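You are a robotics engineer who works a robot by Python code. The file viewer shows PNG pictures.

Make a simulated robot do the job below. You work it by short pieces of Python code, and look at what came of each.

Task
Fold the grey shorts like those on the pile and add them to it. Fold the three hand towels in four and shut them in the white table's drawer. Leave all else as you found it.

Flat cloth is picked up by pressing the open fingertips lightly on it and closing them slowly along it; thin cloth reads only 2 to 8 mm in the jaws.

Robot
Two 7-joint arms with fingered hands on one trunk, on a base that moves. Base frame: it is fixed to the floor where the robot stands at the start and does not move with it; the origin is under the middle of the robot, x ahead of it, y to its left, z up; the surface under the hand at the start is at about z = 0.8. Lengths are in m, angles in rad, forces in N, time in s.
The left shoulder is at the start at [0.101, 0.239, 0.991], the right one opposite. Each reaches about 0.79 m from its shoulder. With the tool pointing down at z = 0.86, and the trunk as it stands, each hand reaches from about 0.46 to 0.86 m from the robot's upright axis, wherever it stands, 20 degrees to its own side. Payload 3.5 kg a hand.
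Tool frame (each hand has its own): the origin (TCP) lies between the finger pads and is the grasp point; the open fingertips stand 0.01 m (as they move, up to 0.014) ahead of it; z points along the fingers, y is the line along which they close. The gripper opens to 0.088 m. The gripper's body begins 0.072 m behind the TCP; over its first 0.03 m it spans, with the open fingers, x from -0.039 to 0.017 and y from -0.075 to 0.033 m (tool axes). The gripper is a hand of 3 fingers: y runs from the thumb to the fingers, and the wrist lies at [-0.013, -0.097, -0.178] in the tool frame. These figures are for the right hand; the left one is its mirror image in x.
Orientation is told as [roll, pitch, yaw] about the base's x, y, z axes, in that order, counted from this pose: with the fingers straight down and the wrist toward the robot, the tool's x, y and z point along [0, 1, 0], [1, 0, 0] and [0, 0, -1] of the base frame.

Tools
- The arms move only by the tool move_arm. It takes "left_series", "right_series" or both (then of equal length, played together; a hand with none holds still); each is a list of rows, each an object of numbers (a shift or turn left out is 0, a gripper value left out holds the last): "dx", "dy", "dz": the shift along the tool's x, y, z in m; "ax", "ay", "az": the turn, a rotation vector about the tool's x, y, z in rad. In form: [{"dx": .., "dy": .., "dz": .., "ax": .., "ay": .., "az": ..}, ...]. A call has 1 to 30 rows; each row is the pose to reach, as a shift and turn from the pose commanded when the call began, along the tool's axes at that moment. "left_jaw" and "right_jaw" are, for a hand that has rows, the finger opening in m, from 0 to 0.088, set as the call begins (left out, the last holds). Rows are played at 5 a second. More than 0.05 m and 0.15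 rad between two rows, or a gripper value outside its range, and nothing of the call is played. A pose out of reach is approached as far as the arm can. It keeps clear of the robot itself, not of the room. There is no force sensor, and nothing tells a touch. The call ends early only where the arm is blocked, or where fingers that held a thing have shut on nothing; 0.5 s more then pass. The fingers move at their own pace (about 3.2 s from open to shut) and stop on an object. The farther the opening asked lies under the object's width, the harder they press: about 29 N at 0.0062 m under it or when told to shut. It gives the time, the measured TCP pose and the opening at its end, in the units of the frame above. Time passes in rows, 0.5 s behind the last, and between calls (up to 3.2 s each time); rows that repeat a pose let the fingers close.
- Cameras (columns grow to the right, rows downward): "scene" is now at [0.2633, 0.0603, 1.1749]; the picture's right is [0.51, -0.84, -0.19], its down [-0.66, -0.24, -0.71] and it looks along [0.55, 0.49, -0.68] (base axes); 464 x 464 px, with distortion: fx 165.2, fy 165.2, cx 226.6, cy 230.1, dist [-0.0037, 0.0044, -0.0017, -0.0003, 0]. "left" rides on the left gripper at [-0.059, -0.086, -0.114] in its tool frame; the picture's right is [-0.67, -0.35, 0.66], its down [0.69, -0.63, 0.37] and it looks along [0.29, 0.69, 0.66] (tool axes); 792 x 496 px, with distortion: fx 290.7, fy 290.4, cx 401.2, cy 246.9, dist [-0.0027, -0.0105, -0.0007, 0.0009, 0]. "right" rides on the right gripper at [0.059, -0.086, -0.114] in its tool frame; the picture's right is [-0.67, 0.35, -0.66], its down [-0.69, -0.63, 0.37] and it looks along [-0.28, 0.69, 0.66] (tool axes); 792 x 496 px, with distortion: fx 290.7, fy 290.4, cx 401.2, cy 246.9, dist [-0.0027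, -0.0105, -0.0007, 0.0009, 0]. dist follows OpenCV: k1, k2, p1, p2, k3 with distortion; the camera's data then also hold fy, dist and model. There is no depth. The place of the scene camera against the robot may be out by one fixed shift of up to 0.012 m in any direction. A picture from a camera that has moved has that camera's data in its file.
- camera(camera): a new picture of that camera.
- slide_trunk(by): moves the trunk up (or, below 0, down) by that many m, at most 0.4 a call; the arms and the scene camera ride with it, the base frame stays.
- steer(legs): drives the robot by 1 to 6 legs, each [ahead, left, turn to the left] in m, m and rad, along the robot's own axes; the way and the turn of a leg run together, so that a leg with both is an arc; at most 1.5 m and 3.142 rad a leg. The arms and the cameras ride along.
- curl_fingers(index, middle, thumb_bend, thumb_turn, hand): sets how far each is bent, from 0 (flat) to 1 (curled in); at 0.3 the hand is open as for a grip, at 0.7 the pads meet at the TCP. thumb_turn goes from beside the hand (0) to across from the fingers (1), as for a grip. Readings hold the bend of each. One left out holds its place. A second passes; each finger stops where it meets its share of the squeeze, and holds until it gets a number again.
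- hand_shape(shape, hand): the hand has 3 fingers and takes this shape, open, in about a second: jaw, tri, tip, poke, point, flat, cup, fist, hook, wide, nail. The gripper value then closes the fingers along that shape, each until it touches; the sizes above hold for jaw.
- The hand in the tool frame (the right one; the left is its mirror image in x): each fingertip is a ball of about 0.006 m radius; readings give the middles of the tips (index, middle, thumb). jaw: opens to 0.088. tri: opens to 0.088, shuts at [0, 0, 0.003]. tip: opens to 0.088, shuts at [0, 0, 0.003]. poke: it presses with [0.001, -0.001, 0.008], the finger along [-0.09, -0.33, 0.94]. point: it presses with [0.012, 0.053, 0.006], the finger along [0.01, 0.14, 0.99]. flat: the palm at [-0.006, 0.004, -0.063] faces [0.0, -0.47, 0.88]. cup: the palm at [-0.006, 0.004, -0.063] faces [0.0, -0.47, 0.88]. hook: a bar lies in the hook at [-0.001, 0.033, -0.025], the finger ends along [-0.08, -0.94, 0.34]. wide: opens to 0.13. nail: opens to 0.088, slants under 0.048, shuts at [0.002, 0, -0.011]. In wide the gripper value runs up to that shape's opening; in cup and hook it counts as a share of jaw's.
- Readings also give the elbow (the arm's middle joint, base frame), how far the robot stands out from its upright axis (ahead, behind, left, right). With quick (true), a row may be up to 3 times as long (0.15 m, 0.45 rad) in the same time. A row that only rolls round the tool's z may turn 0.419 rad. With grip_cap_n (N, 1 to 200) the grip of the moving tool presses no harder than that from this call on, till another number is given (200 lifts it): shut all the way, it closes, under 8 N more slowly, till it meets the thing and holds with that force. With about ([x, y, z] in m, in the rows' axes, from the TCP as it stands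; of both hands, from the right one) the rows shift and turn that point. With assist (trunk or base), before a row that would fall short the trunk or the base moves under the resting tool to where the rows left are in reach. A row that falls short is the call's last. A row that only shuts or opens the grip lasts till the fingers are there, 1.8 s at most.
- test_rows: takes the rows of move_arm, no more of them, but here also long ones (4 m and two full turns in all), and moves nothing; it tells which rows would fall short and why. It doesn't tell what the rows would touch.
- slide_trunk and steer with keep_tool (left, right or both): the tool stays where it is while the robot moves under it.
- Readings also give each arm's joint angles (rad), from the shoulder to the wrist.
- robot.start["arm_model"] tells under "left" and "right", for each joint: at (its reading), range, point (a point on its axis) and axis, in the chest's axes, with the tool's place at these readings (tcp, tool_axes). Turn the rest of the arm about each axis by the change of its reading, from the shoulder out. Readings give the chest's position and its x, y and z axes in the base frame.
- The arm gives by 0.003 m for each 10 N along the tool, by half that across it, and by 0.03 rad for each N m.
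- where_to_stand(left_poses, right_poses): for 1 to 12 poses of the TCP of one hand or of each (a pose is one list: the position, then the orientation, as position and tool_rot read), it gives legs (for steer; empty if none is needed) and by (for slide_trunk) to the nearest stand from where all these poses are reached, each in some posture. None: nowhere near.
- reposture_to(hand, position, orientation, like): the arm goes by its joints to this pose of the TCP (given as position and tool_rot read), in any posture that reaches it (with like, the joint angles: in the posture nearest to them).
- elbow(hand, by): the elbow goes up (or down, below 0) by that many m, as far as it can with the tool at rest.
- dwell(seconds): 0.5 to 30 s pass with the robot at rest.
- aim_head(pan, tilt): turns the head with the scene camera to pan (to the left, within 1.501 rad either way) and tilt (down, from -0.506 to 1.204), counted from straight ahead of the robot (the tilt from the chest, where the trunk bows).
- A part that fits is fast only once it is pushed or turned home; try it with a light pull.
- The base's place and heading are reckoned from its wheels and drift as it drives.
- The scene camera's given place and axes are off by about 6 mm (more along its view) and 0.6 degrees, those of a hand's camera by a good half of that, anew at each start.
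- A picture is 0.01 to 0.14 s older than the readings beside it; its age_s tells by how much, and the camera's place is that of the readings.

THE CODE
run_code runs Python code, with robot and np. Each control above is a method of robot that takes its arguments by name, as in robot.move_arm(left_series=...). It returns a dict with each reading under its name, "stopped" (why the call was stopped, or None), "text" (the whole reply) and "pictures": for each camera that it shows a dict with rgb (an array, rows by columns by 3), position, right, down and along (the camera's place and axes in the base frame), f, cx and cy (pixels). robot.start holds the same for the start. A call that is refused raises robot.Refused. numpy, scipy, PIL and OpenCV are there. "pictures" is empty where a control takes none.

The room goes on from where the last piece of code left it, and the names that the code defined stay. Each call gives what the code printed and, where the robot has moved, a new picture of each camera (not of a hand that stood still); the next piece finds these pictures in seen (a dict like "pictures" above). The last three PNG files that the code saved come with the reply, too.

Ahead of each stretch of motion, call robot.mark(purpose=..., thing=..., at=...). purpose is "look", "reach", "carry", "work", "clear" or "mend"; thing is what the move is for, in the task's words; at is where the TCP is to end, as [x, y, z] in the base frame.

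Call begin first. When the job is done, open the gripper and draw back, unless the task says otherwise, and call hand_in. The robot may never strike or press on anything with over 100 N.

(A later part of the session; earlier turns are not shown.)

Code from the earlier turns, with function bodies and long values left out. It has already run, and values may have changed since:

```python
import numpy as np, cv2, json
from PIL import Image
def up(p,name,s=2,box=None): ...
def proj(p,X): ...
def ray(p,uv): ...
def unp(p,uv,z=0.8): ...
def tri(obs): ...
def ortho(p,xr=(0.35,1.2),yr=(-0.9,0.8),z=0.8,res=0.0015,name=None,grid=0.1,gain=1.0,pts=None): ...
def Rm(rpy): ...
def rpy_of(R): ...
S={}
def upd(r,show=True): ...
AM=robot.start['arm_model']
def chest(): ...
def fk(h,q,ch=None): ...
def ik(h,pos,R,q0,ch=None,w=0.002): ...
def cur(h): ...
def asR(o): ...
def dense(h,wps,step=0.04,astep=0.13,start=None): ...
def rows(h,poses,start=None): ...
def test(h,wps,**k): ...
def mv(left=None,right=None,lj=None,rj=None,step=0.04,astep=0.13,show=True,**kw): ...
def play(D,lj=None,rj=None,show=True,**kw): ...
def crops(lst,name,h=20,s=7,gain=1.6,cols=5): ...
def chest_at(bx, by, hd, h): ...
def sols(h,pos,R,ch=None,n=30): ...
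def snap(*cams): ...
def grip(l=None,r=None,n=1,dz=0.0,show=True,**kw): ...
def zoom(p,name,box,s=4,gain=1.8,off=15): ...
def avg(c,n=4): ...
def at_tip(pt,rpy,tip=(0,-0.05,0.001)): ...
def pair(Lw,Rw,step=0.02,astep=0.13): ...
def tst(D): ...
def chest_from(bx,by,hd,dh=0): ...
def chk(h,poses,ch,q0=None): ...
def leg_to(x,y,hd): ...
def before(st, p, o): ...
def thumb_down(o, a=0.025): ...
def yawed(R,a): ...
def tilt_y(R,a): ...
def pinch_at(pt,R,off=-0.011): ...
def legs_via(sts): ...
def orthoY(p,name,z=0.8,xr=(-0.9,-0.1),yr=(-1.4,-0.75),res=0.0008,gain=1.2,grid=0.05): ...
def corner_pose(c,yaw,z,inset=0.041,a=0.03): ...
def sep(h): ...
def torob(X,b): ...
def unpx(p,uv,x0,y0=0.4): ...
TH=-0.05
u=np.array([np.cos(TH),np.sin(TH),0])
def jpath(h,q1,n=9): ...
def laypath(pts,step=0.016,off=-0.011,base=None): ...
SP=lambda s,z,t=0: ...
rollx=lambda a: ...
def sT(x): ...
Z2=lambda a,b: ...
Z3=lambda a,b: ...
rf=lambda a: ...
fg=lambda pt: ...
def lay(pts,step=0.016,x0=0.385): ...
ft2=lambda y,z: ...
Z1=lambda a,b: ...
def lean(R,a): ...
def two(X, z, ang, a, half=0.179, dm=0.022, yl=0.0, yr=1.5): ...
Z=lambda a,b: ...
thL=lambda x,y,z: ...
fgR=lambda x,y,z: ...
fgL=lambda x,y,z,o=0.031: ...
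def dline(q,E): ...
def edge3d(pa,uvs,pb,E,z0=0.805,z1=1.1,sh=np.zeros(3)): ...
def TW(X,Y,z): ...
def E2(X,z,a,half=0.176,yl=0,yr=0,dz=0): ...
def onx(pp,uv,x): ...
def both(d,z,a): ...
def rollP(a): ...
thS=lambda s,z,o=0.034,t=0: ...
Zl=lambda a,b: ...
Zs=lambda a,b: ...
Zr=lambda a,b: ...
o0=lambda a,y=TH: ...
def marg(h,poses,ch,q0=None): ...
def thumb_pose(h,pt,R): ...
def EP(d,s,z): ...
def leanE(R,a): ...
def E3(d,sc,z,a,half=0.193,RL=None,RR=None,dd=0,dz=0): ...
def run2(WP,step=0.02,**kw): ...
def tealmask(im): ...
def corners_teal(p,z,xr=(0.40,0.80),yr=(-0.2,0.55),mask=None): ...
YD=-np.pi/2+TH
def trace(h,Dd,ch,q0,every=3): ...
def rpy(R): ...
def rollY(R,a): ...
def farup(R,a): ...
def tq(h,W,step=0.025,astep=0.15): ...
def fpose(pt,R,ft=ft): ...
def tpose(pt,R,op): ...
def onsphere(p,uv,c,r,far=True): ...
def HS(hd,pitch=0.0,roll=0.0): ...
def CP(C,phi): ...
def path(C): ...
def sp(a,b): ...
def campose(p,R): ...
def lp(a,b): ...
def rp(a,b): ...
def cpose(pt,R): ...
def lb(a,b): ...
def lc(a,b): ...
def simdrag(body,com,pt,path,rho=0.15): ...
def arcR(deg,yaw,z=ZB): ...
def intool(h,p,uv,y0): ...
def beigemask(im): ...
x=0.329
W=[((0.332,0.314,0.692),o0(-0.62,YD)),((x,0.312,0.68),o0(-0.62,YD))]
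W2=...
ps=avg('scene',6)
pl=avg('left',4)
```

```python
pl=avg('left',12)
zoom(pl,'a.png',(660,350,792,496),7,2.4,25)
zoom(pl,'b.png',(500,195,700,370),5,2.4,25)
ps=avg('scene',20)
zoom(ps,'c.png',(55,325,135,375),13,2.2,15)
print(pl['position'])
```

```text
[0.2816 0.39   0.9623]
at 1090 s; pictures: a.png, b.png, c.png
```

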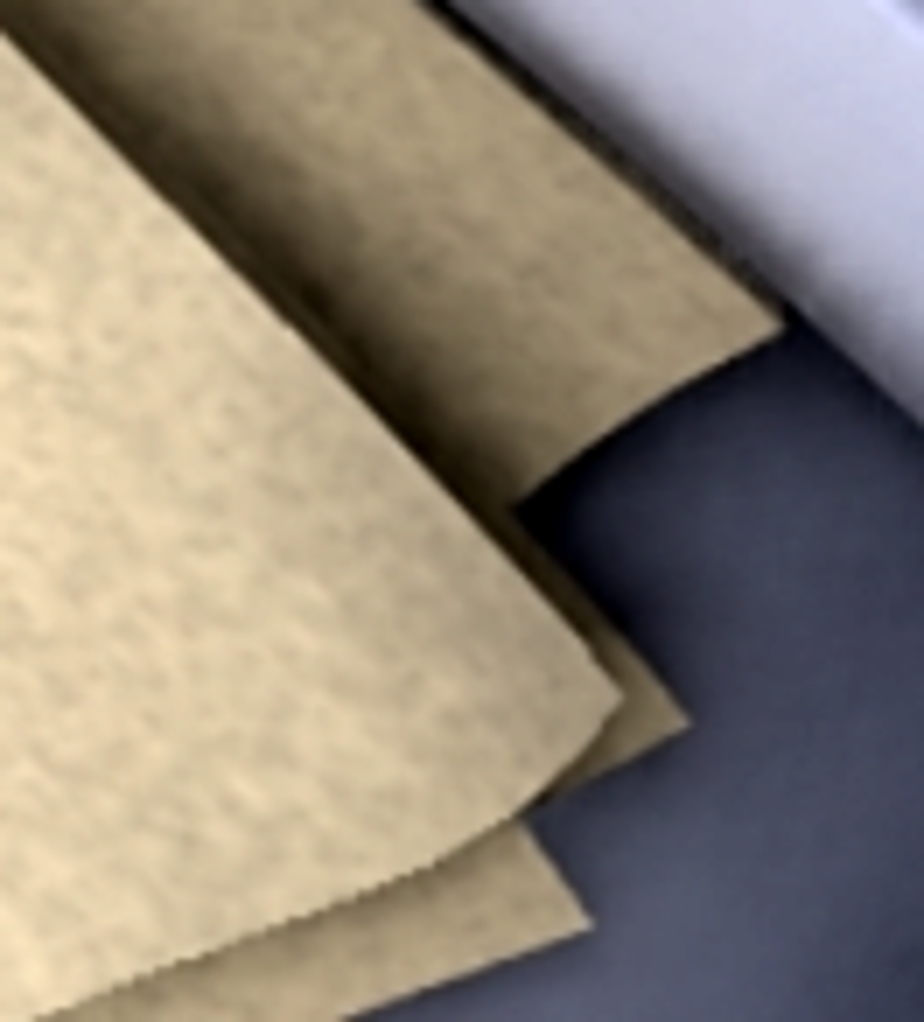

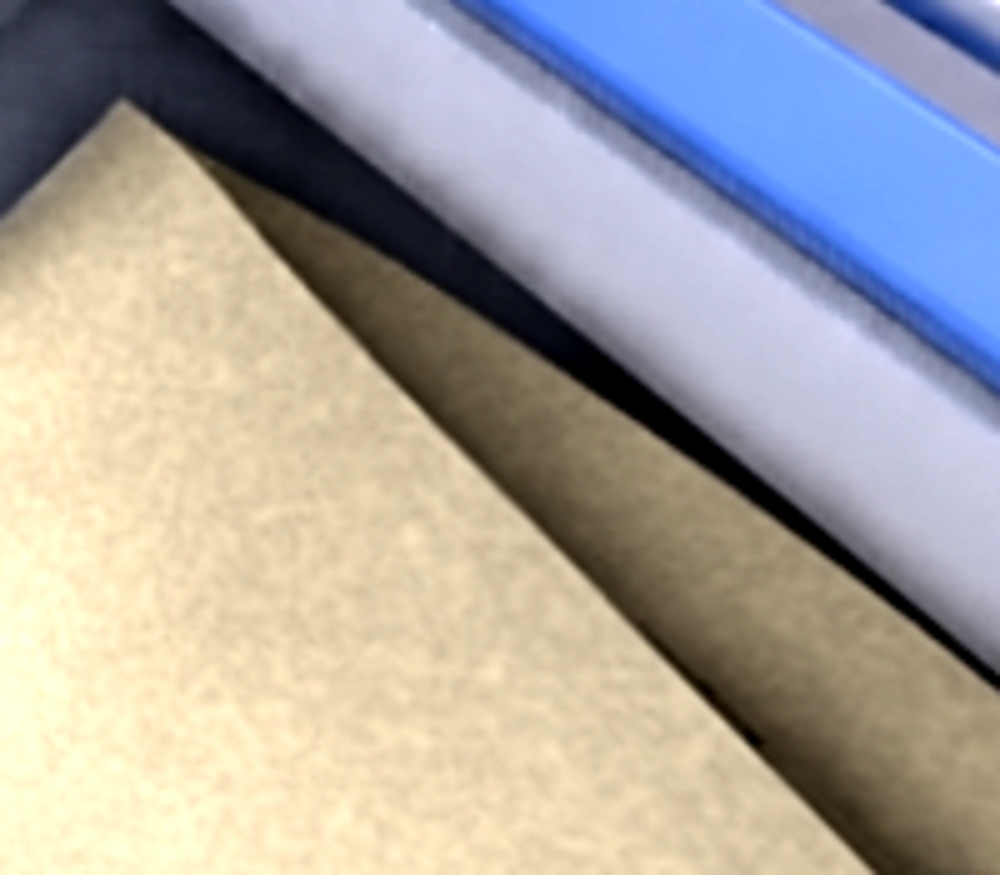

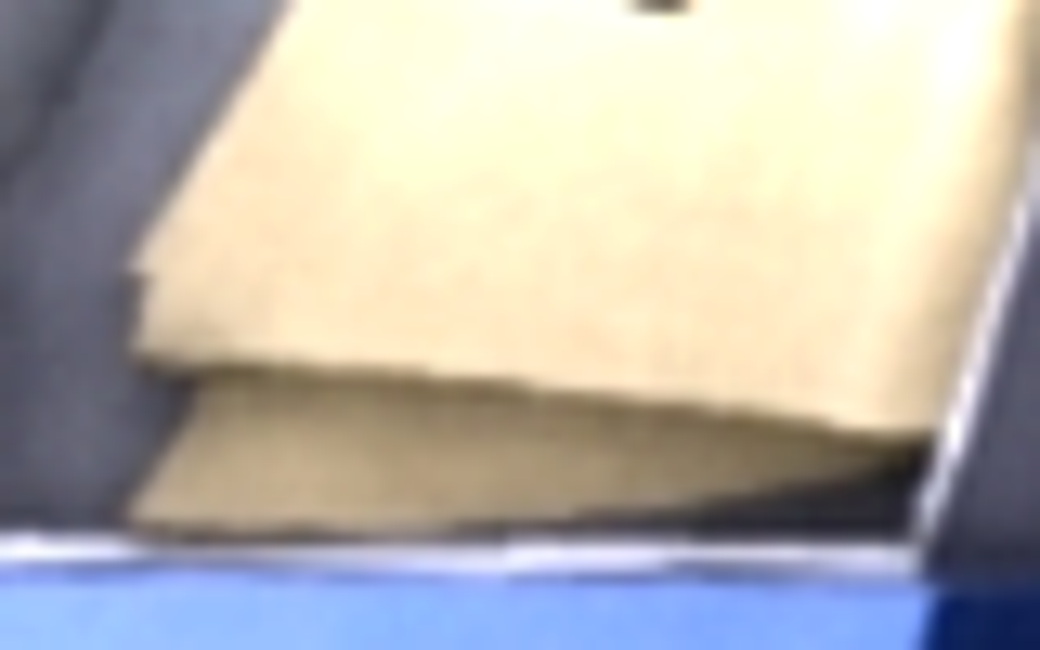

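```python
print(S['left_fingertips'])
Rp=o0(-0.28,YD)
def th(pt,R=Rp,op=0.088): return np.array(pt)-R@np.array([0,-(op/2+0.006),0.001])
for pt in [(0.433,0.42,0.72),(0.433,0.42,0.655),(0.407,0.418,0.655)]:
    T=th(pt);print(T.round(3),'fingers',(T+Rp@np.array([0.002,0.05,0.003])).round(3),'cam',(T+Rp@np.array([-0.059,-0.086,-0.114])).round(3),'wrist',(T+Rp@np.array([0.013,-0.097,-0.178])).round(3))
W=[(th((0.433,0.42,0.72)),Rp),(th((0.433,0.42,0.655)),Rp),(th((0.407,0.418,0.655)),Rp)]
print(tq('left',W))
# edges by the two cameras
for z in (0.652,0.66,0.668):
    im1=ortho(pl,(0.38,0.48),(0.28,0.54),z=z,res=0.0004,grid=0.02,gain=1.6)
    im2=ortho(ps,(0.38,0.48),(0.28,0.54),z=z,res=0.0004,grid=0.02,gain=1.8)
    row=np.hstack([im1,im2]); out=row if z==0.652 else np.vstack([out,row])
Image.fromarray(out).save('a.png')
```

```text
[[-0.005, 0.0272, 0.0027], [0.0097, 0.0267, 0.003], [-0.0002, -0.0285, 0.0025]]
[0.431 0.372 0.707] fingers [0.43  0.324 0.69 ] cam [0.374 0.426 0.84 ] wrist [0.446 0.415 0.905]
[0.431 0.372 0.642] fingers [0.43  0.324 0.625] cam [0.374 0.426 0.775] wrist [0.446 0.415 0.84 ]
[0.405 0.37  0.642] fingers [0.404 0.322 0.625] cam [0.348 0.424 0.775] wrist [0.42  0.413 0.84 ]
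(12, 'every row is in reach')
at 1090 s; pictures: scene, a.png
```

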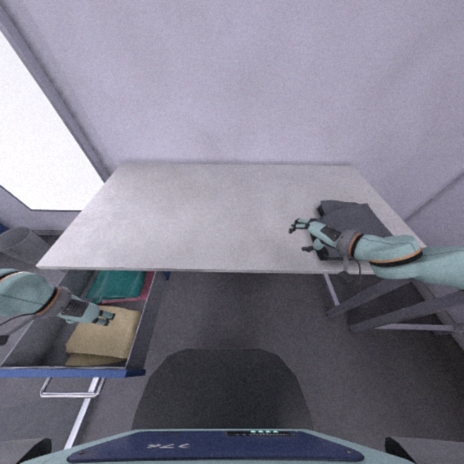

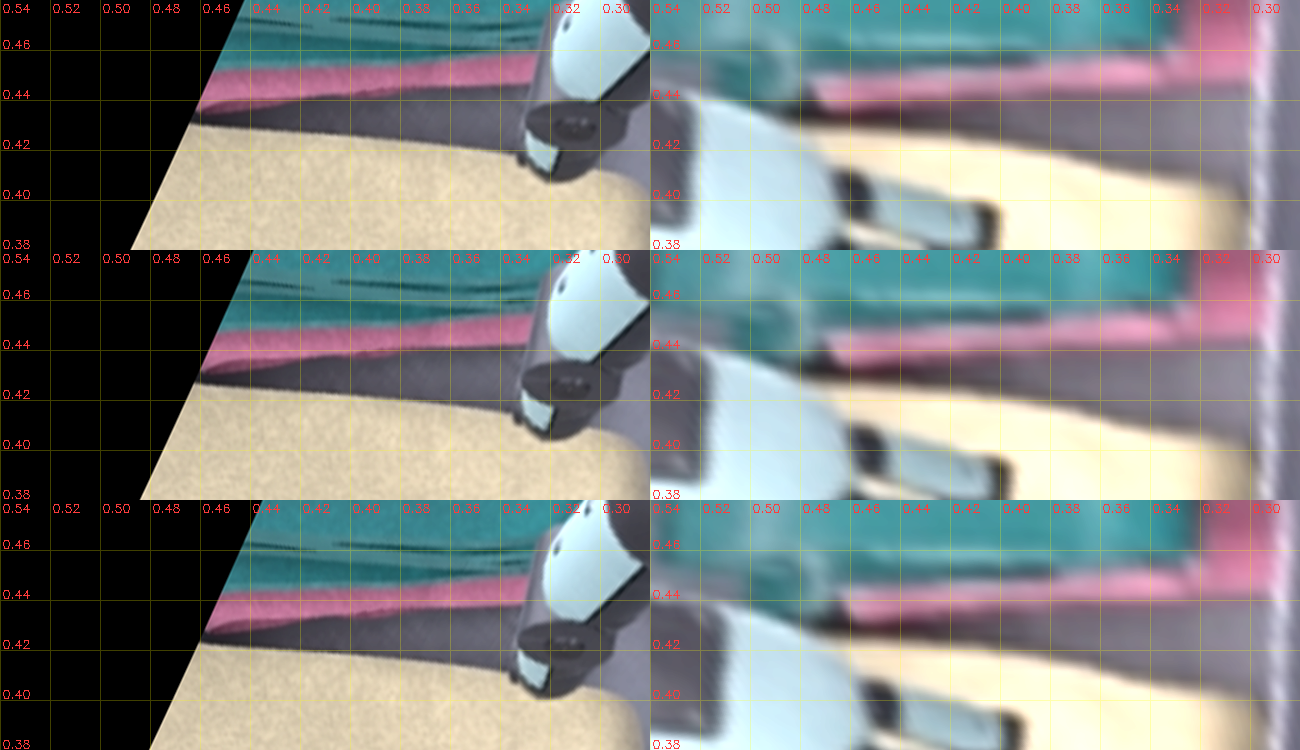

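```python
Rp=o0(0.25,YD)
def th(pt,R=Rp,op=0.088): return np.array(pt)-R@np.array([0,-(op/2+0.0062),0.001])
for pt in [(0.4315,0.40,0.72),(0.4315,0.40,0.655),(0.407,0.40,0.655)]:
    T=th(pt);print(T.round(3),'fingers',(T+Rp@np.array([0.002,0.05,0.003])).round(3),'cam',(T+Rp@np.array([-0.059,-0.086,-0.114])).round(3),'wrist',(T+Rp@np.array([0.013,-0.097,-0.178])).round(3))
W=[(th((0.4315,0.40,0.72)),Rp),(th((0.4315,0.40,0.655)),Rp),(th((0.407,0.40,0.655)),Rp)]
print(tq('left',W))
```

```text
[0.429 0.352 0.733] fingers [0.429 0.302 0.743] cam [0.376 0.466 0.823] wrist [0.449 0.489 0.882]
[0.429 0.352 0.668] fingers [0.429 0.302 0.678] cam [0.376 0.466 0.758] wrist [0.449 0.489 0.817]
[0.405 0.352 0.668] fingers [0.404 0.302 0.678] cam [0.351 0.466 0.758] wrist [0.424 0.489 0.817]
(10, 'every row is in reach')
at 1090 s; pictures: scene
```

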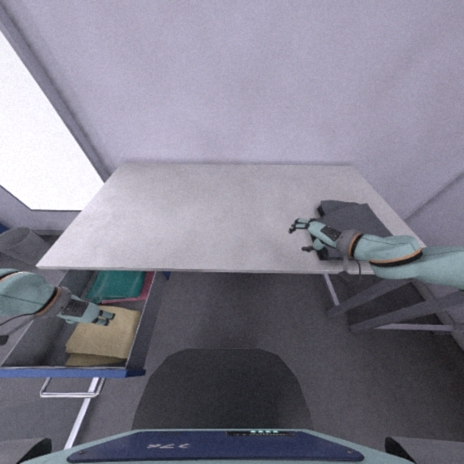

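```python
robot.mark(purpose='reach',thing='beige hand towel',at=th((0.4315,0.40,0.655)).tolist())
W=[((0.40,0.345,0.79),o0(0.05,YD),0.025),(th((0.4315,0.40,0.70)),Rp,0.018)]
r=play({'left':dense('left',W,0.02,0.1)},lj=0.088)
pl=avg('left',4);ps=avg('scene',4)
T,R=cur('left');tip=T+R@np.array(S['left_fingertips'][2]);print(tip.round(4),S['left_fingertips'])
ortho(pl,(0.35,0.5),(0.28,0.54),z=0.658,res=0.0003,name='a.png',grid=0.02,gain=1.5,pts=[tip])
Image.fromarray(pl['rgb']).save('b.png')
```

```text
t 1091.9 stopped None
  left [0.4294, 0.3522, 0.7121] [-0.009, -0.25, -1.625] gap 0.0823 q [0.496, 1.258, -1.07, 1.262, -0.972, 1.304, 0.606] elb [0.239, 0.481, 1.059]
  right [0.5187, -0.2506, 0.9598] [0.005, -0.452, 0.593] gap 0.0476 q [0.866, 1.653, -1.115, 2.365, 0.223, -0.41, 1.51] elb [0.216, -0.556, 1.191]
  base [0.0788, -0.0263, -0.019] trunk [-0.237, 0.217] chest [0.0911, -0.0252, 1.1617] [0.9918, -0.0169, -0.1269] out [0.48, 0.26, 0.58, 0.6]
[0.4322 0.4005 0.6993] [[-0.0051, 0.0483, 0.0028], [0.0084, 0.0507, 0.0027], [0.0002, -0.05, 0.0004]]
at 1092 s; pictures: scene, left, a.png, b.png
```

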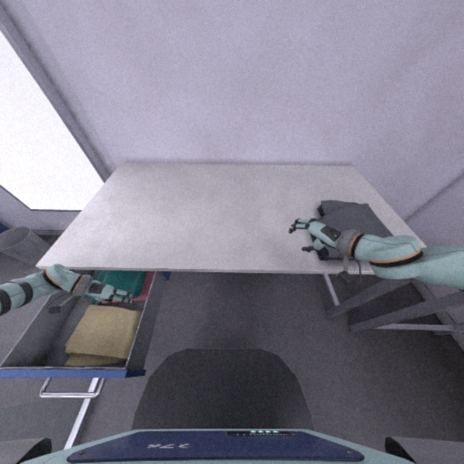

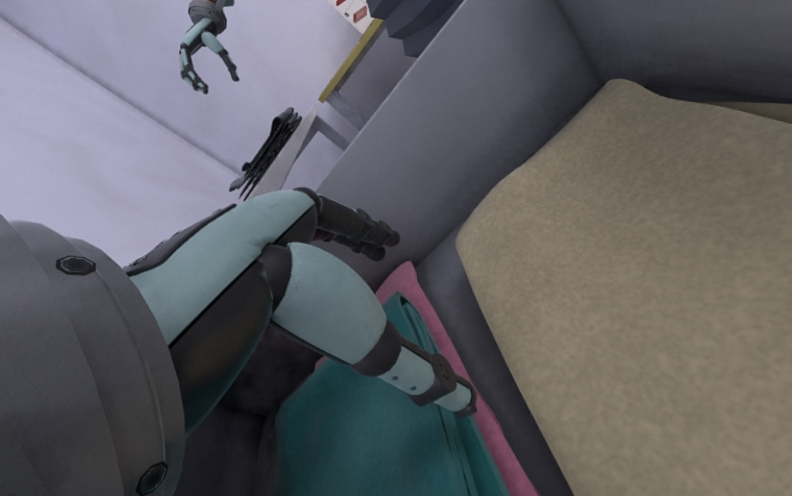

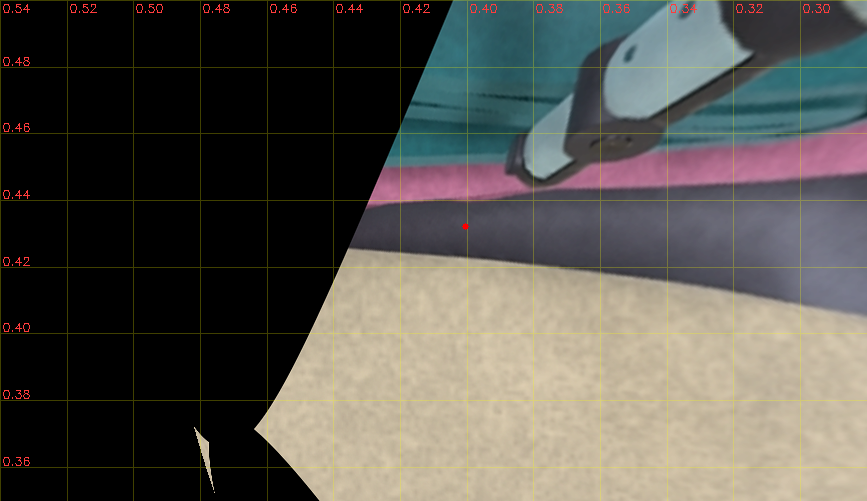

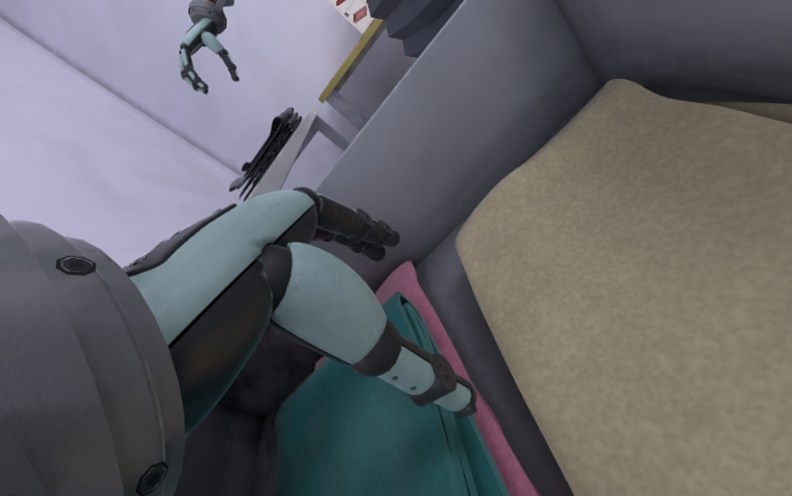

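```python
robot.mark(purpose='work',thing='beige hand towel',at=th((0.408,0.40,0.657)).tolist())
W=[(th((0.4315,0.40,0.656)),Rp,0.011),(th((0.408,0.40,0.657)),Rp,0.004)]
r=play({'left':dense('left',W,0.02,0.1)})
pl=avg('left',4);ps=avg('scene',12)
T,R=cur('left');tip=T+R@np.array(S['left_fingertips'][2]);print(tip.round(4),S['left_fingertips'])
zoom(ps,'a.png',(45,280,165,380),8,2.0,15)
Image.fromarray(pl['rgb']).save('b.png')
```

```text
t 1094.3 stopped None
  left [0.4057, 0.3513, 0.6702] [0.0, -0.248, -1.618] gap 0.0823 q [0.429, 1.182, -1.073, 1.187, -0.96, 1.265, 0.525] elb [0.23, 0.474, 1.033]
  right [0.5185, -0.2508, 0.9597] [0.005, -0.452, 0.593] gap 0.0476 q [0.866, 1.653, -1.115, 2.365, 0.223, -0.41, 1.51] elb [0.216, -0.556, 1.191]
  base [0.0788, -0.0263, -0.019] trunk [-0.237, 0.217] chest [0.0906, -0.0254, 1.1617] [0.9918, -0.0169, -0.1265] out [0.48, 0.26, 0.58, 0.6]
[0.4082 0.3996 0.6575] [[-0.0051, 0.0483, 0.0028], [0.0084, 0.0507, 0.0027], [0.0002, -0.05, 0.0004]]
at 1094 s; pictures: scene, left, a.png, b.png
```

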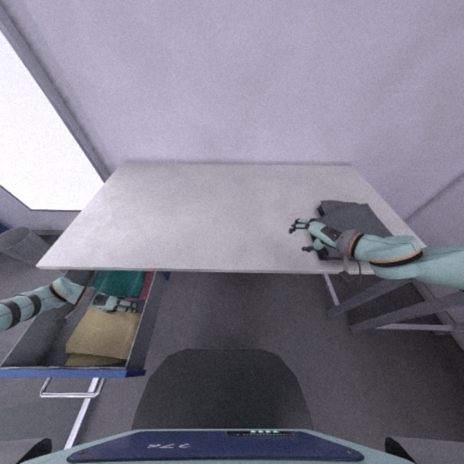

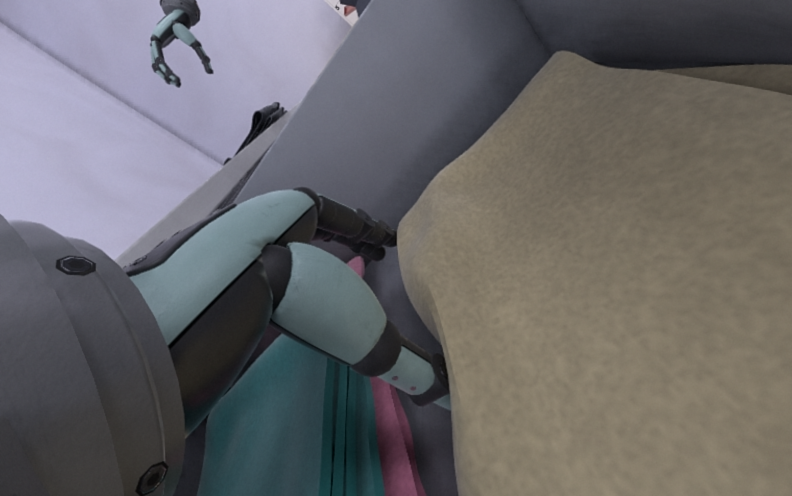

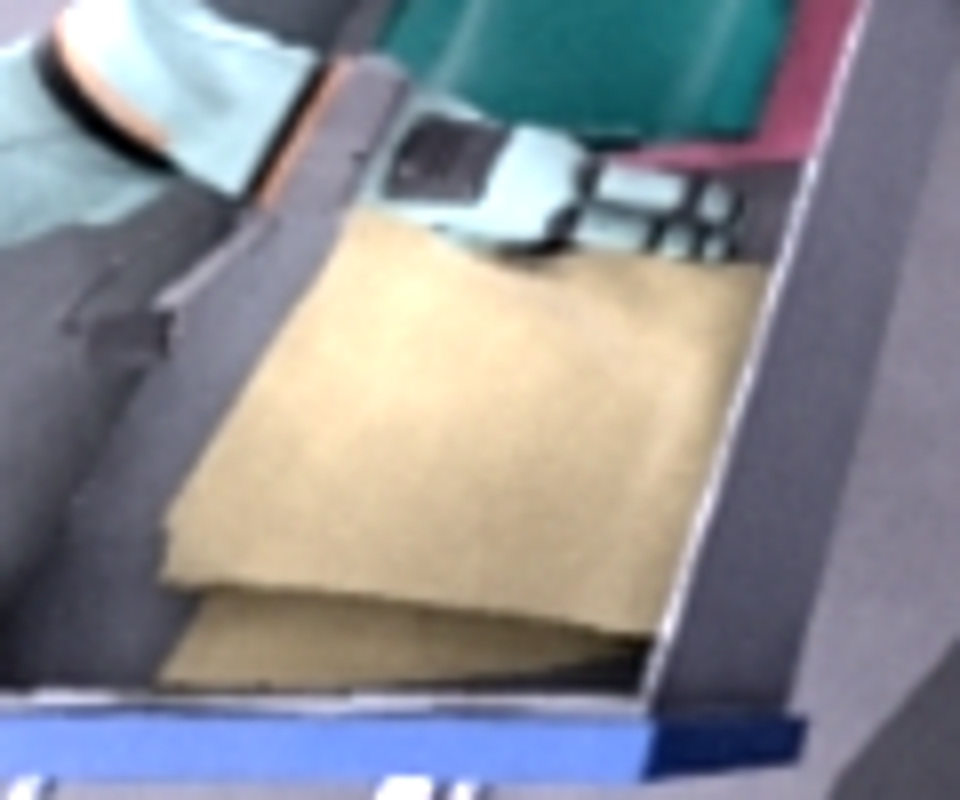

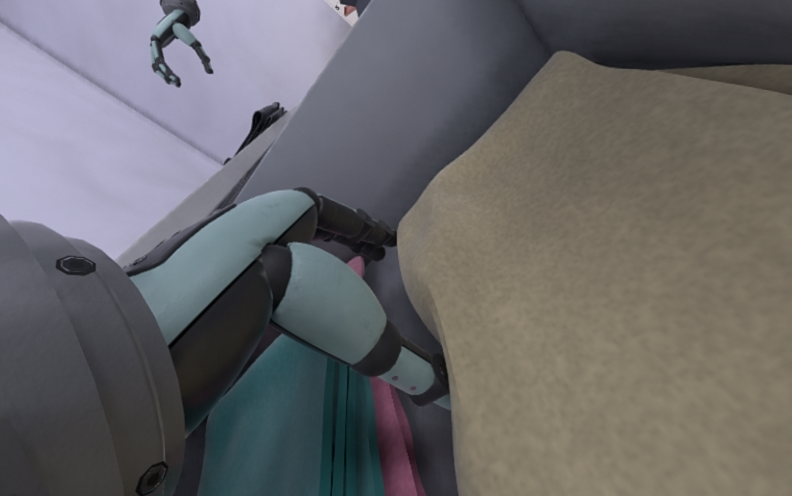

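```python
robot.mark(purpose='clear',thing='beige hand towel',at=[0.36,0.38,0.83])
W=[(th((0.430,0.40,0.657)),Rp,0.006),(th((0.432,0.40,0.71)),Rp,0.014),((0.40,0.36,0.79),o0(0.05,YD),0.025),((0.36,0.385,0.83),o0(-0.25,YD),0.025)]
r=play({'left':dense('left',W,0.02,0.1)})
pl=avg('left',6);ps=avg('scene',12)
zoom(ps,'c.png',(45,260,165,380),8,2.0,15)
ortho(pl,(0.2,0.54),(0.22,0.6),z=0.665,res=0.0005,name='a.png',grid=0.05,gain=1.4)
Image.fromarray(pl['rgb']).save('b.png')
```

```text
t 1097.5 stopped None
  left [0.3594, 0.3851, 0.8306] [0.007, 0.244, -1.614] gap 0.0823 q [0.468, 1.874, -1.066, 2.086, -1.281, 0.808, 1.368] elb [0.179, 0.505, 1.23]
  right [0.5183, -0.2512, 0.9597] [0.005, -0.454, 0.593] gap 0.0476 q [0.866, 1.651, -1.117, 2.363, 0.223, -0.41, 1.508] elb [0.216, -0.556, 1.191]
  base [0.0788, -0.0263, -0.019] trunk [-0.237, 0.217] chest [0.09, -0.0258, 1.1617] [0.9919, -0.0169, -0.126] out [0.48, 0.26, 0.6, 0.6]
at 1097 s; pictures: scene, left, c.png, a.png, b.png
```

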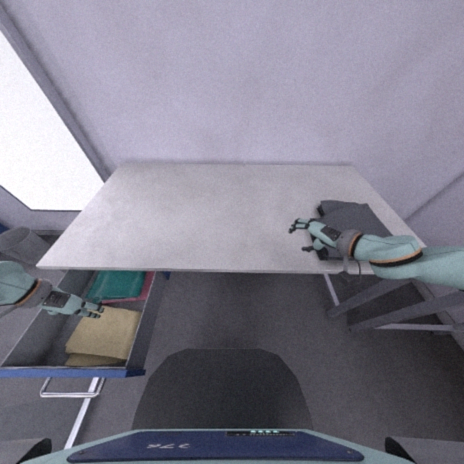

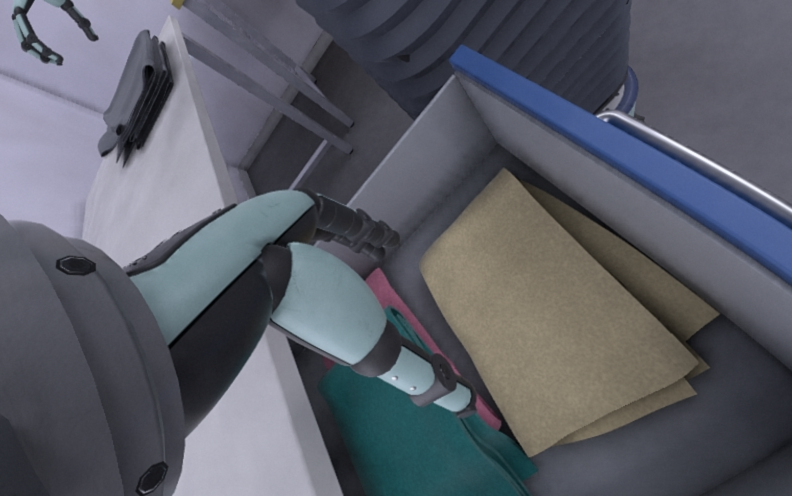

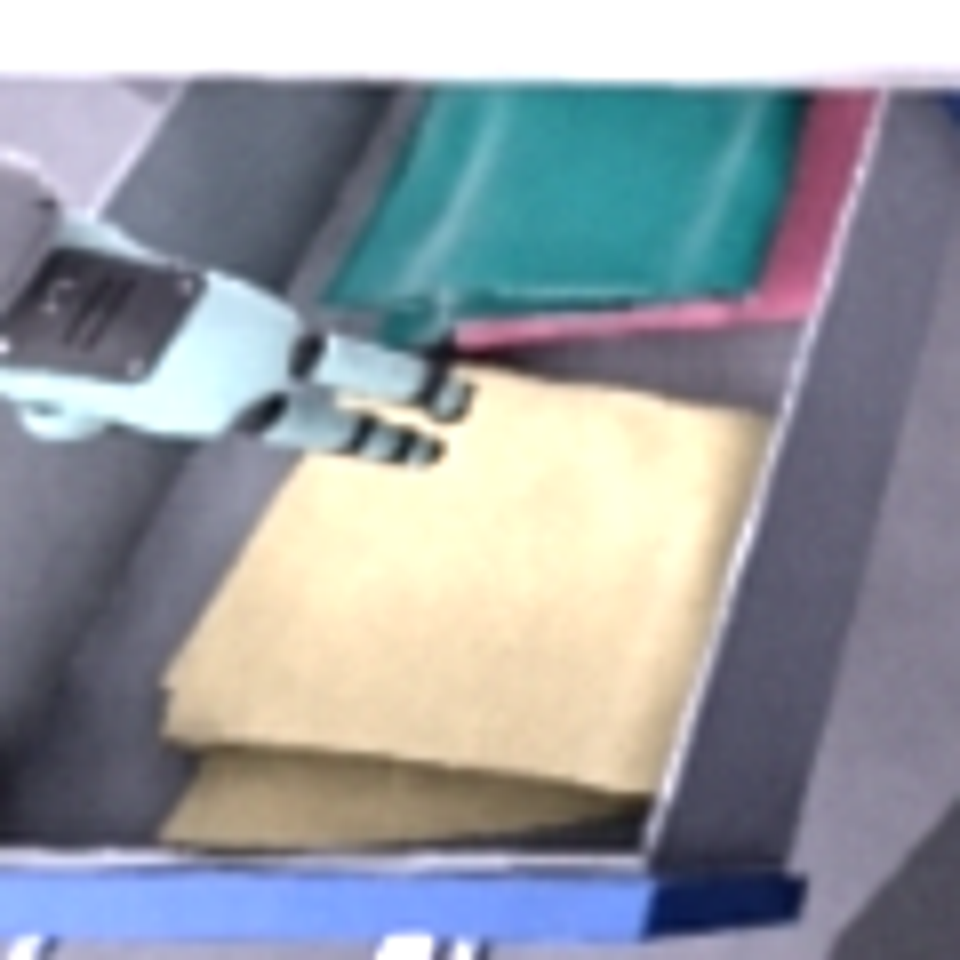

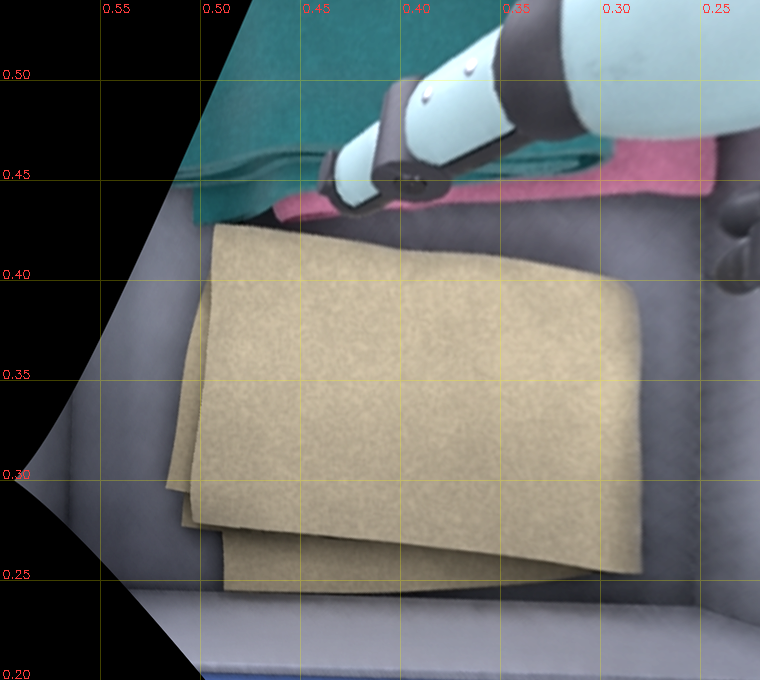

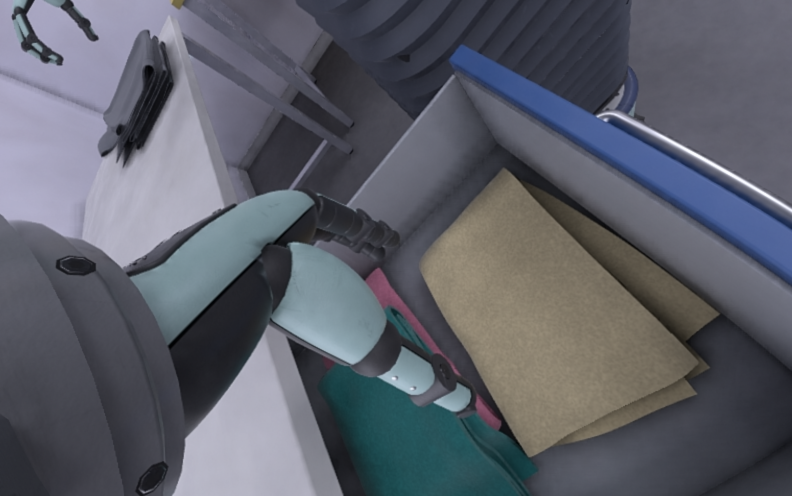

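```python
print(u)
Image.fromarray(np.hstack([ortho(pl,(0.12,0.30),(0.2,0.6),z=0.691,res=0.0006,grid=0.02,gain=1.3),ortho(ps,(0.12,0.30),(0.2,0.6),z=0.691,res=0.0006,grid=0.02,gain=1.3)])).save('a.png')
ch=chest_from(*S['robot x, y, heading'],0) if False else None
```

```text
[ 0.99875026 -0.04997917  0.        ]
at 1097 s; pictures: a.png
```

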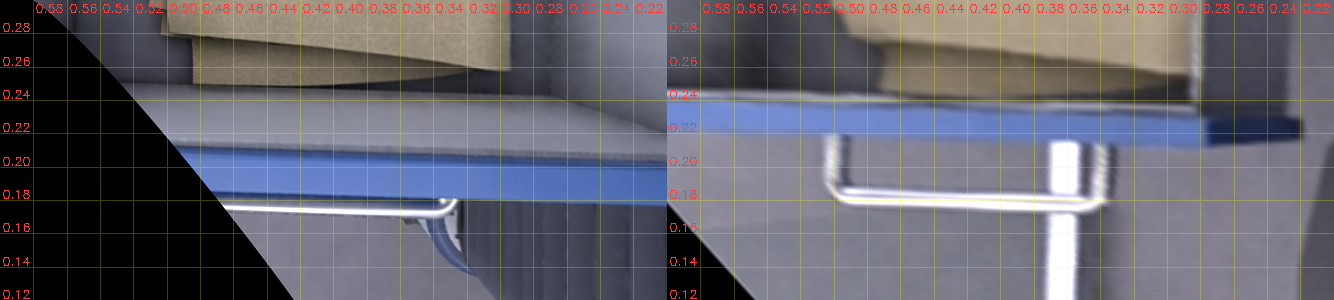

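```python
bar=np.array([0.177,0.413,0.691])
Image.fromarray(np.hstack([ortho(pl,(0.46,0.56),(0.0,0.6),z=0.80,res=0.0008,grid=0.02,gain=1.0),ortho(ps,(0.46,0.56),(0.0,0.6),z=0.80,res=0.0008,grid=0.02,gain=1.0)])).save('a.png')
q0=np.array(S['left_joint angles'])
print(np.array(AM['left']['range']).round(2))
for pit in (-0.5,-0.7,-0.85,-1.0):
    Rh=Rm([0,pit,TH]);zt=Rh[:,2]
    G=bar+0.006*zt
    W=[((0.27,0.40,0.86),Rm([0,-0.1,-0.9])),(G-0.075*zt+np.array([0,0,0.06]),Rm([0,pit*0.8,TH-0.15])),(G-0.045*zt,Rh),(G,Rh),(G+0.304*u,Rh),(G+0.304*u-0.08*zt,Rh)]
    print('pitch',pit,tq('left',W))
    trace('left',dense('left',W,0.03,0.13),None,q0,every=5)
```

```text
[[-1.15  2.97]
 [-0.4   2.57]
 [-2.57  2.57]
 [ 0.03  2.51]
 [-2.86  2.86]
 [-2.86  2.86]
 [-3.    3.  ]]
pitch -0.5 (35, 'every row is in reach')
   [0.347 0.387 0.835] 0.0 m0.42 [ 0.44  1.93 -1.11  2.09 -1.08  0.7   1.3 ] [0.17 0.5  1.24]
   [0.283 0.398 0.856] 0.0 m0.34 [ 0.67  2.16 -1.73  2.18  0.06  0.58  0.43] [0.12 0.48 1.29]
   [0.186 0.41  0.828] 0.0 m0.05 [ 0.76  1.96 -2.52  2.1   0.8   1.33 -0.7 ] [0.13 0.5  1.25]
   [0.158 0.414 0.725] 0.0 m0.31 [ 0.24  1.33 -2.25  1.76  0.92  2.2  -1.14] [0.15 0.5  1.06]
   [0.263 0.409 0.686] 0.0 m0.26 [ 0.53  1.25 -2.31  1.72  1.26  1.95 -0.95] [0.21 0.49 1.05]
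   [0.401 0.402 0.686] 0.0 m0.24 [ 0.85  1.23 -2.33  1.69  1.6   1.6  -0.75] [0.27 0.47 1.08]
   [0.458 0.399 0.733] 0.0 m0.22 [ 1.05  1.34 -2.34  1.8   1.72  1.41 -0.71] [0.29 0.47 1.12]
   [0.445 0.4   0.756] 0.0 m0.20 [ 1.08  1.43 -2.36  1.9   1.69  1.4  -0.74] [0.27 0.48 1.15]
min marg 0.05 maxerr 0.000
pitch -0.7 (35, 'every row is in reach')
   [0.347 0.387 0.835] 0.0 m0.42 [ 0.44  1.93 -1.11  2.09 -1.08  0.7   1.3 ] [0.17 0.5  1.24]
   [0.283 0.398 0.856] 0.0 m0.34 [ 0.67  2.16 -1.73  2.18  0.06  0.58  0.43] [0.12 0.48 1.29]
   [0.191 0.409 0.828] 0.0 m0.07 [ 0.73  1.92 -2.49  2.05  0.72  1.43 -0.74] [0.14 0.5  1.23]
   [0.145 0.415 0.748] 0.0 m0.44 [ 0.09  1.33 -2.13  1.68  0.62  2.41 -1.28] [0.13 0.5  1.06]
   [0.236 0.41  0.686] 0.0 m0.37 [ 0.32  1.15 -2.2   1.53  0.96  2.31 -1.12] [0.18 0.47 1.01]
   [0.374 0.403 0.686] 0.0 m0.27 [ 0.68  1.14 -2.29  1.57  1.35  1.99 -0.89] [0.25 0.46 1.04]
   [0.467 0.398 0.707] 0.0 m0.26 [ 0.9   1.15 -2.31  1.57  1.57  1.74 -0.75] [0.3  0.45 1.07]
   [0.433 0.4   0.748] 0.0 m0.24 [ 0.92  1.31 -2.33  1.78  1.45  1.79 -0.85] [0.27 0.48 1.1 ]
min marg 0.07 maxerr 0.000
pitch -0.85 (36, 'every row is in reach')
   [0.347 0.387 0.835] 0.0 m0.42 [ 0.44  1.93 -1.11  2.09 -1.08  0.7   1.3 ] [0.17 0.5  1.24]
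   [0.283 0.398 0.856] 0.0 m0.34 [ 0.67  2.16 -1.73  2.18  0.06  0.58  0.43] [0.12 0.48 1.29]
   [0.187 0.409 0.824] 0.0 m0.13 [ 0.61  1.83 -2.43  2.    0.67  1.62 -0.86] [0.15 0.51 1.21]
   [0.14  0.415 0.743] 0.0 m0.30 [-0.06  1.24 -1.94  1.52  0.44  2.57 -1.37] [0.1  0.49 1.04]
   [0.237 0.41  0.687] 0.0 m0.38 [ 0.22  1.08 -2.08  1.38  0.78  2.48 -1.22] [0.15 0.47 0.99]
   [0.375 0.403 0.687] 0.0 m0.33 [ 0.59  1.07 -2.23  1.44  1.2   2.19 -0.98] [0.24 0.45 1.01]
   [0.465 0.399 0.705] 0.0 m0.31 [ 0.8   1.07 -2.26  1.44  1.43  1.96 -0.82] [0.29 0.45 1.03]
   [0.425 0.401 0.74 ] 0.0 m0.31 [ 0.78  1.22 -2.26  1.65  1.28  2.04 -0.95] [0.27 0.47 1.07]
min marg 0.13 maxerr 0.000
pitch -1.0 (36, 'every row is in reach')
   [0.347 0.387 0.835] 0.0 m0.42 [ 0.44  1.93 -1.11  2.09 -1.08  0.7   1.3 ] [0.17 0.5  1.24]
   [0.283 0.398 0.856] 0.0 m0.34 [ 0.67  2.16 -1.73  2.18  0.06  0.58  0.43] [0.12 0.48 1.29]
   [0.195 0.408 0.824] 0.0 m0.16 [ 0.61  1.83 -2.4   1.98  0.63  1.6  -0.84] [0.15 0.51 1.21]
   [0.127 0.415 0.763] 0.0 m0.22 [-0.17  1.26 -1.82  1.48  0.24  2.65 -1.42] [0.08 0.49 1.05]
   [0.21  0.411 0.688] 0.0 m0.16 [ 0.03  0.99 -1.88  1.17  0.49  2.7  -1.34] [0.11 0.45 0.97]
   [0.348 0.404 0.688] 0.0 m0.38 [ 0.45  0.99 -2.16  1.28  0.95  2.48 -1.14] [0.22 0.44 0.98]
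   [0.486 0.398 0.688] 0.0 m0.30 [ 0.73  0.9  -2.26  1.15  1.42  2.12 -0.79] [0.29 0.41 0.99]
   [0.418 0.401 0.731] 0.0 m0.36 [ 0.67  1.11 -2.2   1.48  1.11  2.29 -1.06] [0.26 0.46 1.03]
min marg 0.09 maxerr 0.000
at 1097 s; pictures: scene, a.png
```

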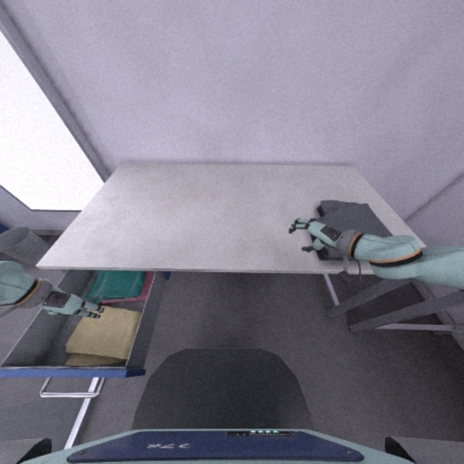

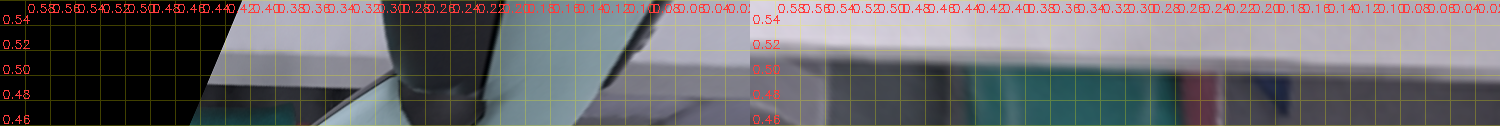

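```python
pit=-0.85;Rh=Rm([0,pit,TH]);zt=Rh[:,2];G=bar+0.006*zt
robot.mark(purpose='reach',thing="white table's drawer",at=G.tolist())
W=[((0.27,0.40,0.855),Rm([0,-0.15,-0.95])),((0.17,0.412,0.825),Rm([0,-0.5,-0.4])),(G-0.07*zt+np.array([0,0,0.03]),Rm([0,-0.78,TH-0.05])),(G-0.045*zt,Rh,0.02)]
print(tq('left',W))
r=play({'left':dense('left',W,0.028,0.13)},lj=0.034)
pl=avg('left',4);ps=avg('scene',6)
Image.fromarray(pl['rgb']).save('b.png')
print(pl['position'],ps['position'])
```

```text
(17, 'every row is in reach')
t 1101.6 stopped None
  left [0.1474, 0.4161, 0.7171] [0.004, -0.854, -0.056] gap 0.0347 q [-0.154, 1.147, -1.77, 1.384, 0.471, 2.524, -1.279] elb [0.076, 0.477, 1.018]
  right [0.5181, -0.2508, 0.9597] [0.004, -0.454, 0.593] gap 0.0476 q [0.871, 1.653, -1.119, 2.363, 0.229, -0.408, 1.506] elb [0.217, -0.556, 1.191]
  base [0.0787, -0.0263, -0.019] trunk [-0.237, 0.217] chest [0.0894, -0.0254, 1.161] [0.9919, -0.0168, -0.1261] out [0.48, 0.26, 0.56, 0.6]
[0.0024 0.3664 0.7279] [ 0.2301 -0.0279  1.3495]
at 1102 s; pictures: scene, left, b.png
```

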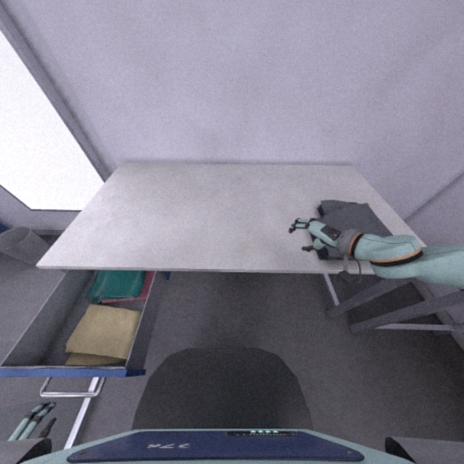

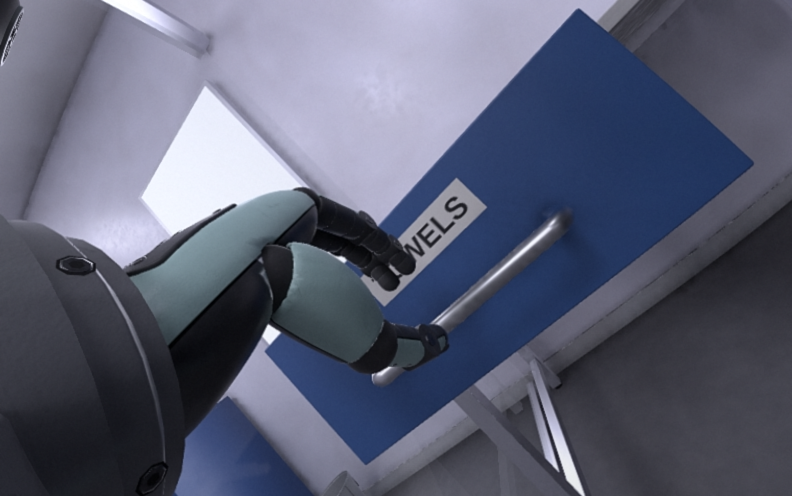

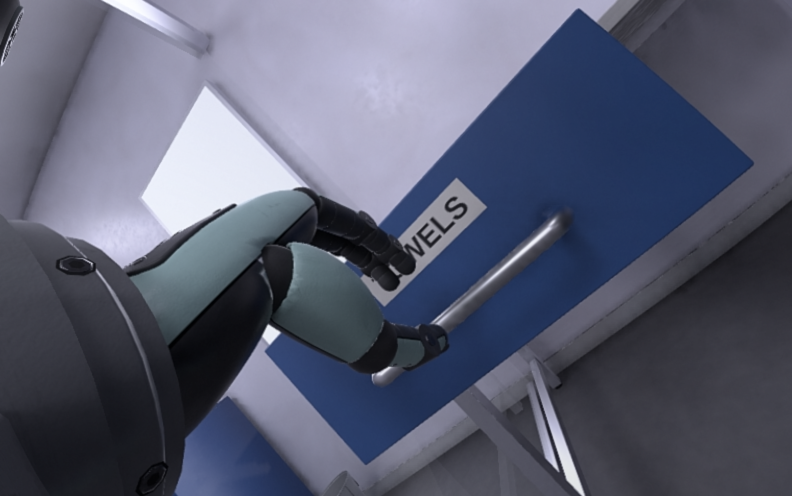

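```python
def onplane(p,uv,x0):
    o=np.array(p['position']);d=np.array(ray(p,uv)).reshape(-1,3)[-1];n=u
    t=((np.array([x0,0.413,0])-o)@n)/(d@n);return o+t*d
for uv in [(550,232),(500,277),(450,320),(385,377)]: print(uv,onplane(pl,uv,0.177).round(4))
for uv in [(580,9),(753,163),(367,464),(265,350)]: print('panel',uv,onplane(pl,uv,0.213).round(4))
zoom(ps,'a.png',(20,350,150,420),8,1.5,10)
for z in (0.68,0.691,0.70): print(z,unp(ps,(68,394.5),z).round(4))
```

```text
(550, 232) [0.1735 0.343  0.692 ]
(500, 277) [0.1753 0.379  0.6912]
(450, 320) [0.1773 0.4191 0.691 ]
(385, 377) [0.1804 0.4808 0.6903]
panel (580, 9) [0.2042 0.2377 0.7702]
panel (753, 163) [0.2042 0.2376 0.6395]
panel (367, 464) [0.2213 0.5788 0.6352]
panel (265, 350) [0.2214 0.5802 0.7709]
0.68 [[0.1783 0.4277 0.68  ]]
0.691 [[0.1791 0.4203 0.691 ]]
0.7 [[0.1798 0.4141 0.7   ]]
at 1102 s; pictures: a.png
```

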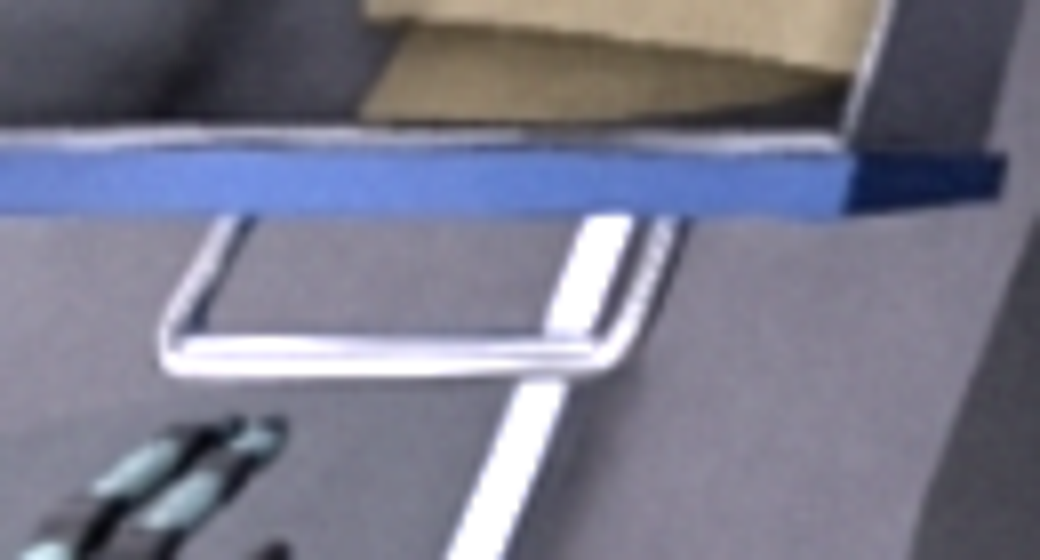

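```python
bar=np.array([0.1765,0.413,0.691]);G=bar+0.008*zt
r=play({'left':dense('left',[(G,Rh)],0.012)},show=False)
grip(l=0.007,n=1,show=True)
print(S['left_fingertips'])
robot.mark(purpose='work',thing="white table's drawer",at=(G+0.304*u).tolist())
ss=np.r_[0.003,0.009,0.018,np.arange(0.03,0.271,0.015),0.282,0.291,0.297,0.301,0.304]
r=play({'left':[(G+s*u,Rh) for s in ss]})
print((cur('left')[0]-G)@u,S['left_fingertips'])
pl=avg('left',4);ps=avg('scene',8)
zoom(ps,'a.png',(20,230,200,330),6,1.5,10)
```

```text
t 1104.3 stopped None
  left [0.1861, 0.413, 0.6823] [0.002, -0.843, -0.056] gap 0.0087 q [-0.024, 1.072, -1.848, 1.302, 0.653, 2.433, -1.178] elb [0.102, 0.466, 0.992]
  right [0.5191, -0.2497, 0.9598] [0.004, -0.452, 0.594] gap 0.0476 q [0.869, 1.655, -1.117, 2.367, 0.227, -0.41, 1.508] elb [0.216, -0.5559, 1.191]
  base [0.0789, -0.0262, -0.019] trunk [-0.237, 0.217] chest [0.0913, -0.024, 1.1608] [0.9917, -0.0173, -0.1277] out [0.49, 0.26, 0.56, 0.6]
[[-0.0038, 0.0051, 0.0012], [0.0084, 0.0068, 0.0012], [-0.0013, -0.0047, -0.0002]]
t 1109.8 stopped None
  left [0.4782, 0.4002, 0.6847] [0.005, -0.853, -0.051] gap 0.0101 q [0.641, 1.079, -1.988, 1.347, 1.401, 1.766, -0.756] elb [0.261, 0.452, 1.016]
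  right [0.5184, -0.2492, 0.9602] [0.004, -0.452, 0.594] gap 0.0476 q [0.869, 1.655, -1.117, 2.365, 0.225, -0.408, 1.51] elb [0.216, -0.5559, 1.191]
  base [0.0787, -0.0263, -0.019] trunk [-0.237, 0.217] chest [0.0904, -0.0233, 1.1609] [0.9918, -0.0171, -0.127] out [0.48, 0.26, 0.56, 0.6]
  OFF left [-0.0079  0.0027 -0.001 ] 0.005
0.29595244368670365 [[-0.004, -0.0013, -0.0014], [0.0086, 0.0035, -0.0007], [0.001, -0.009, 0.0013]]
at 1110 s; pictures: scene, left, a.png
```

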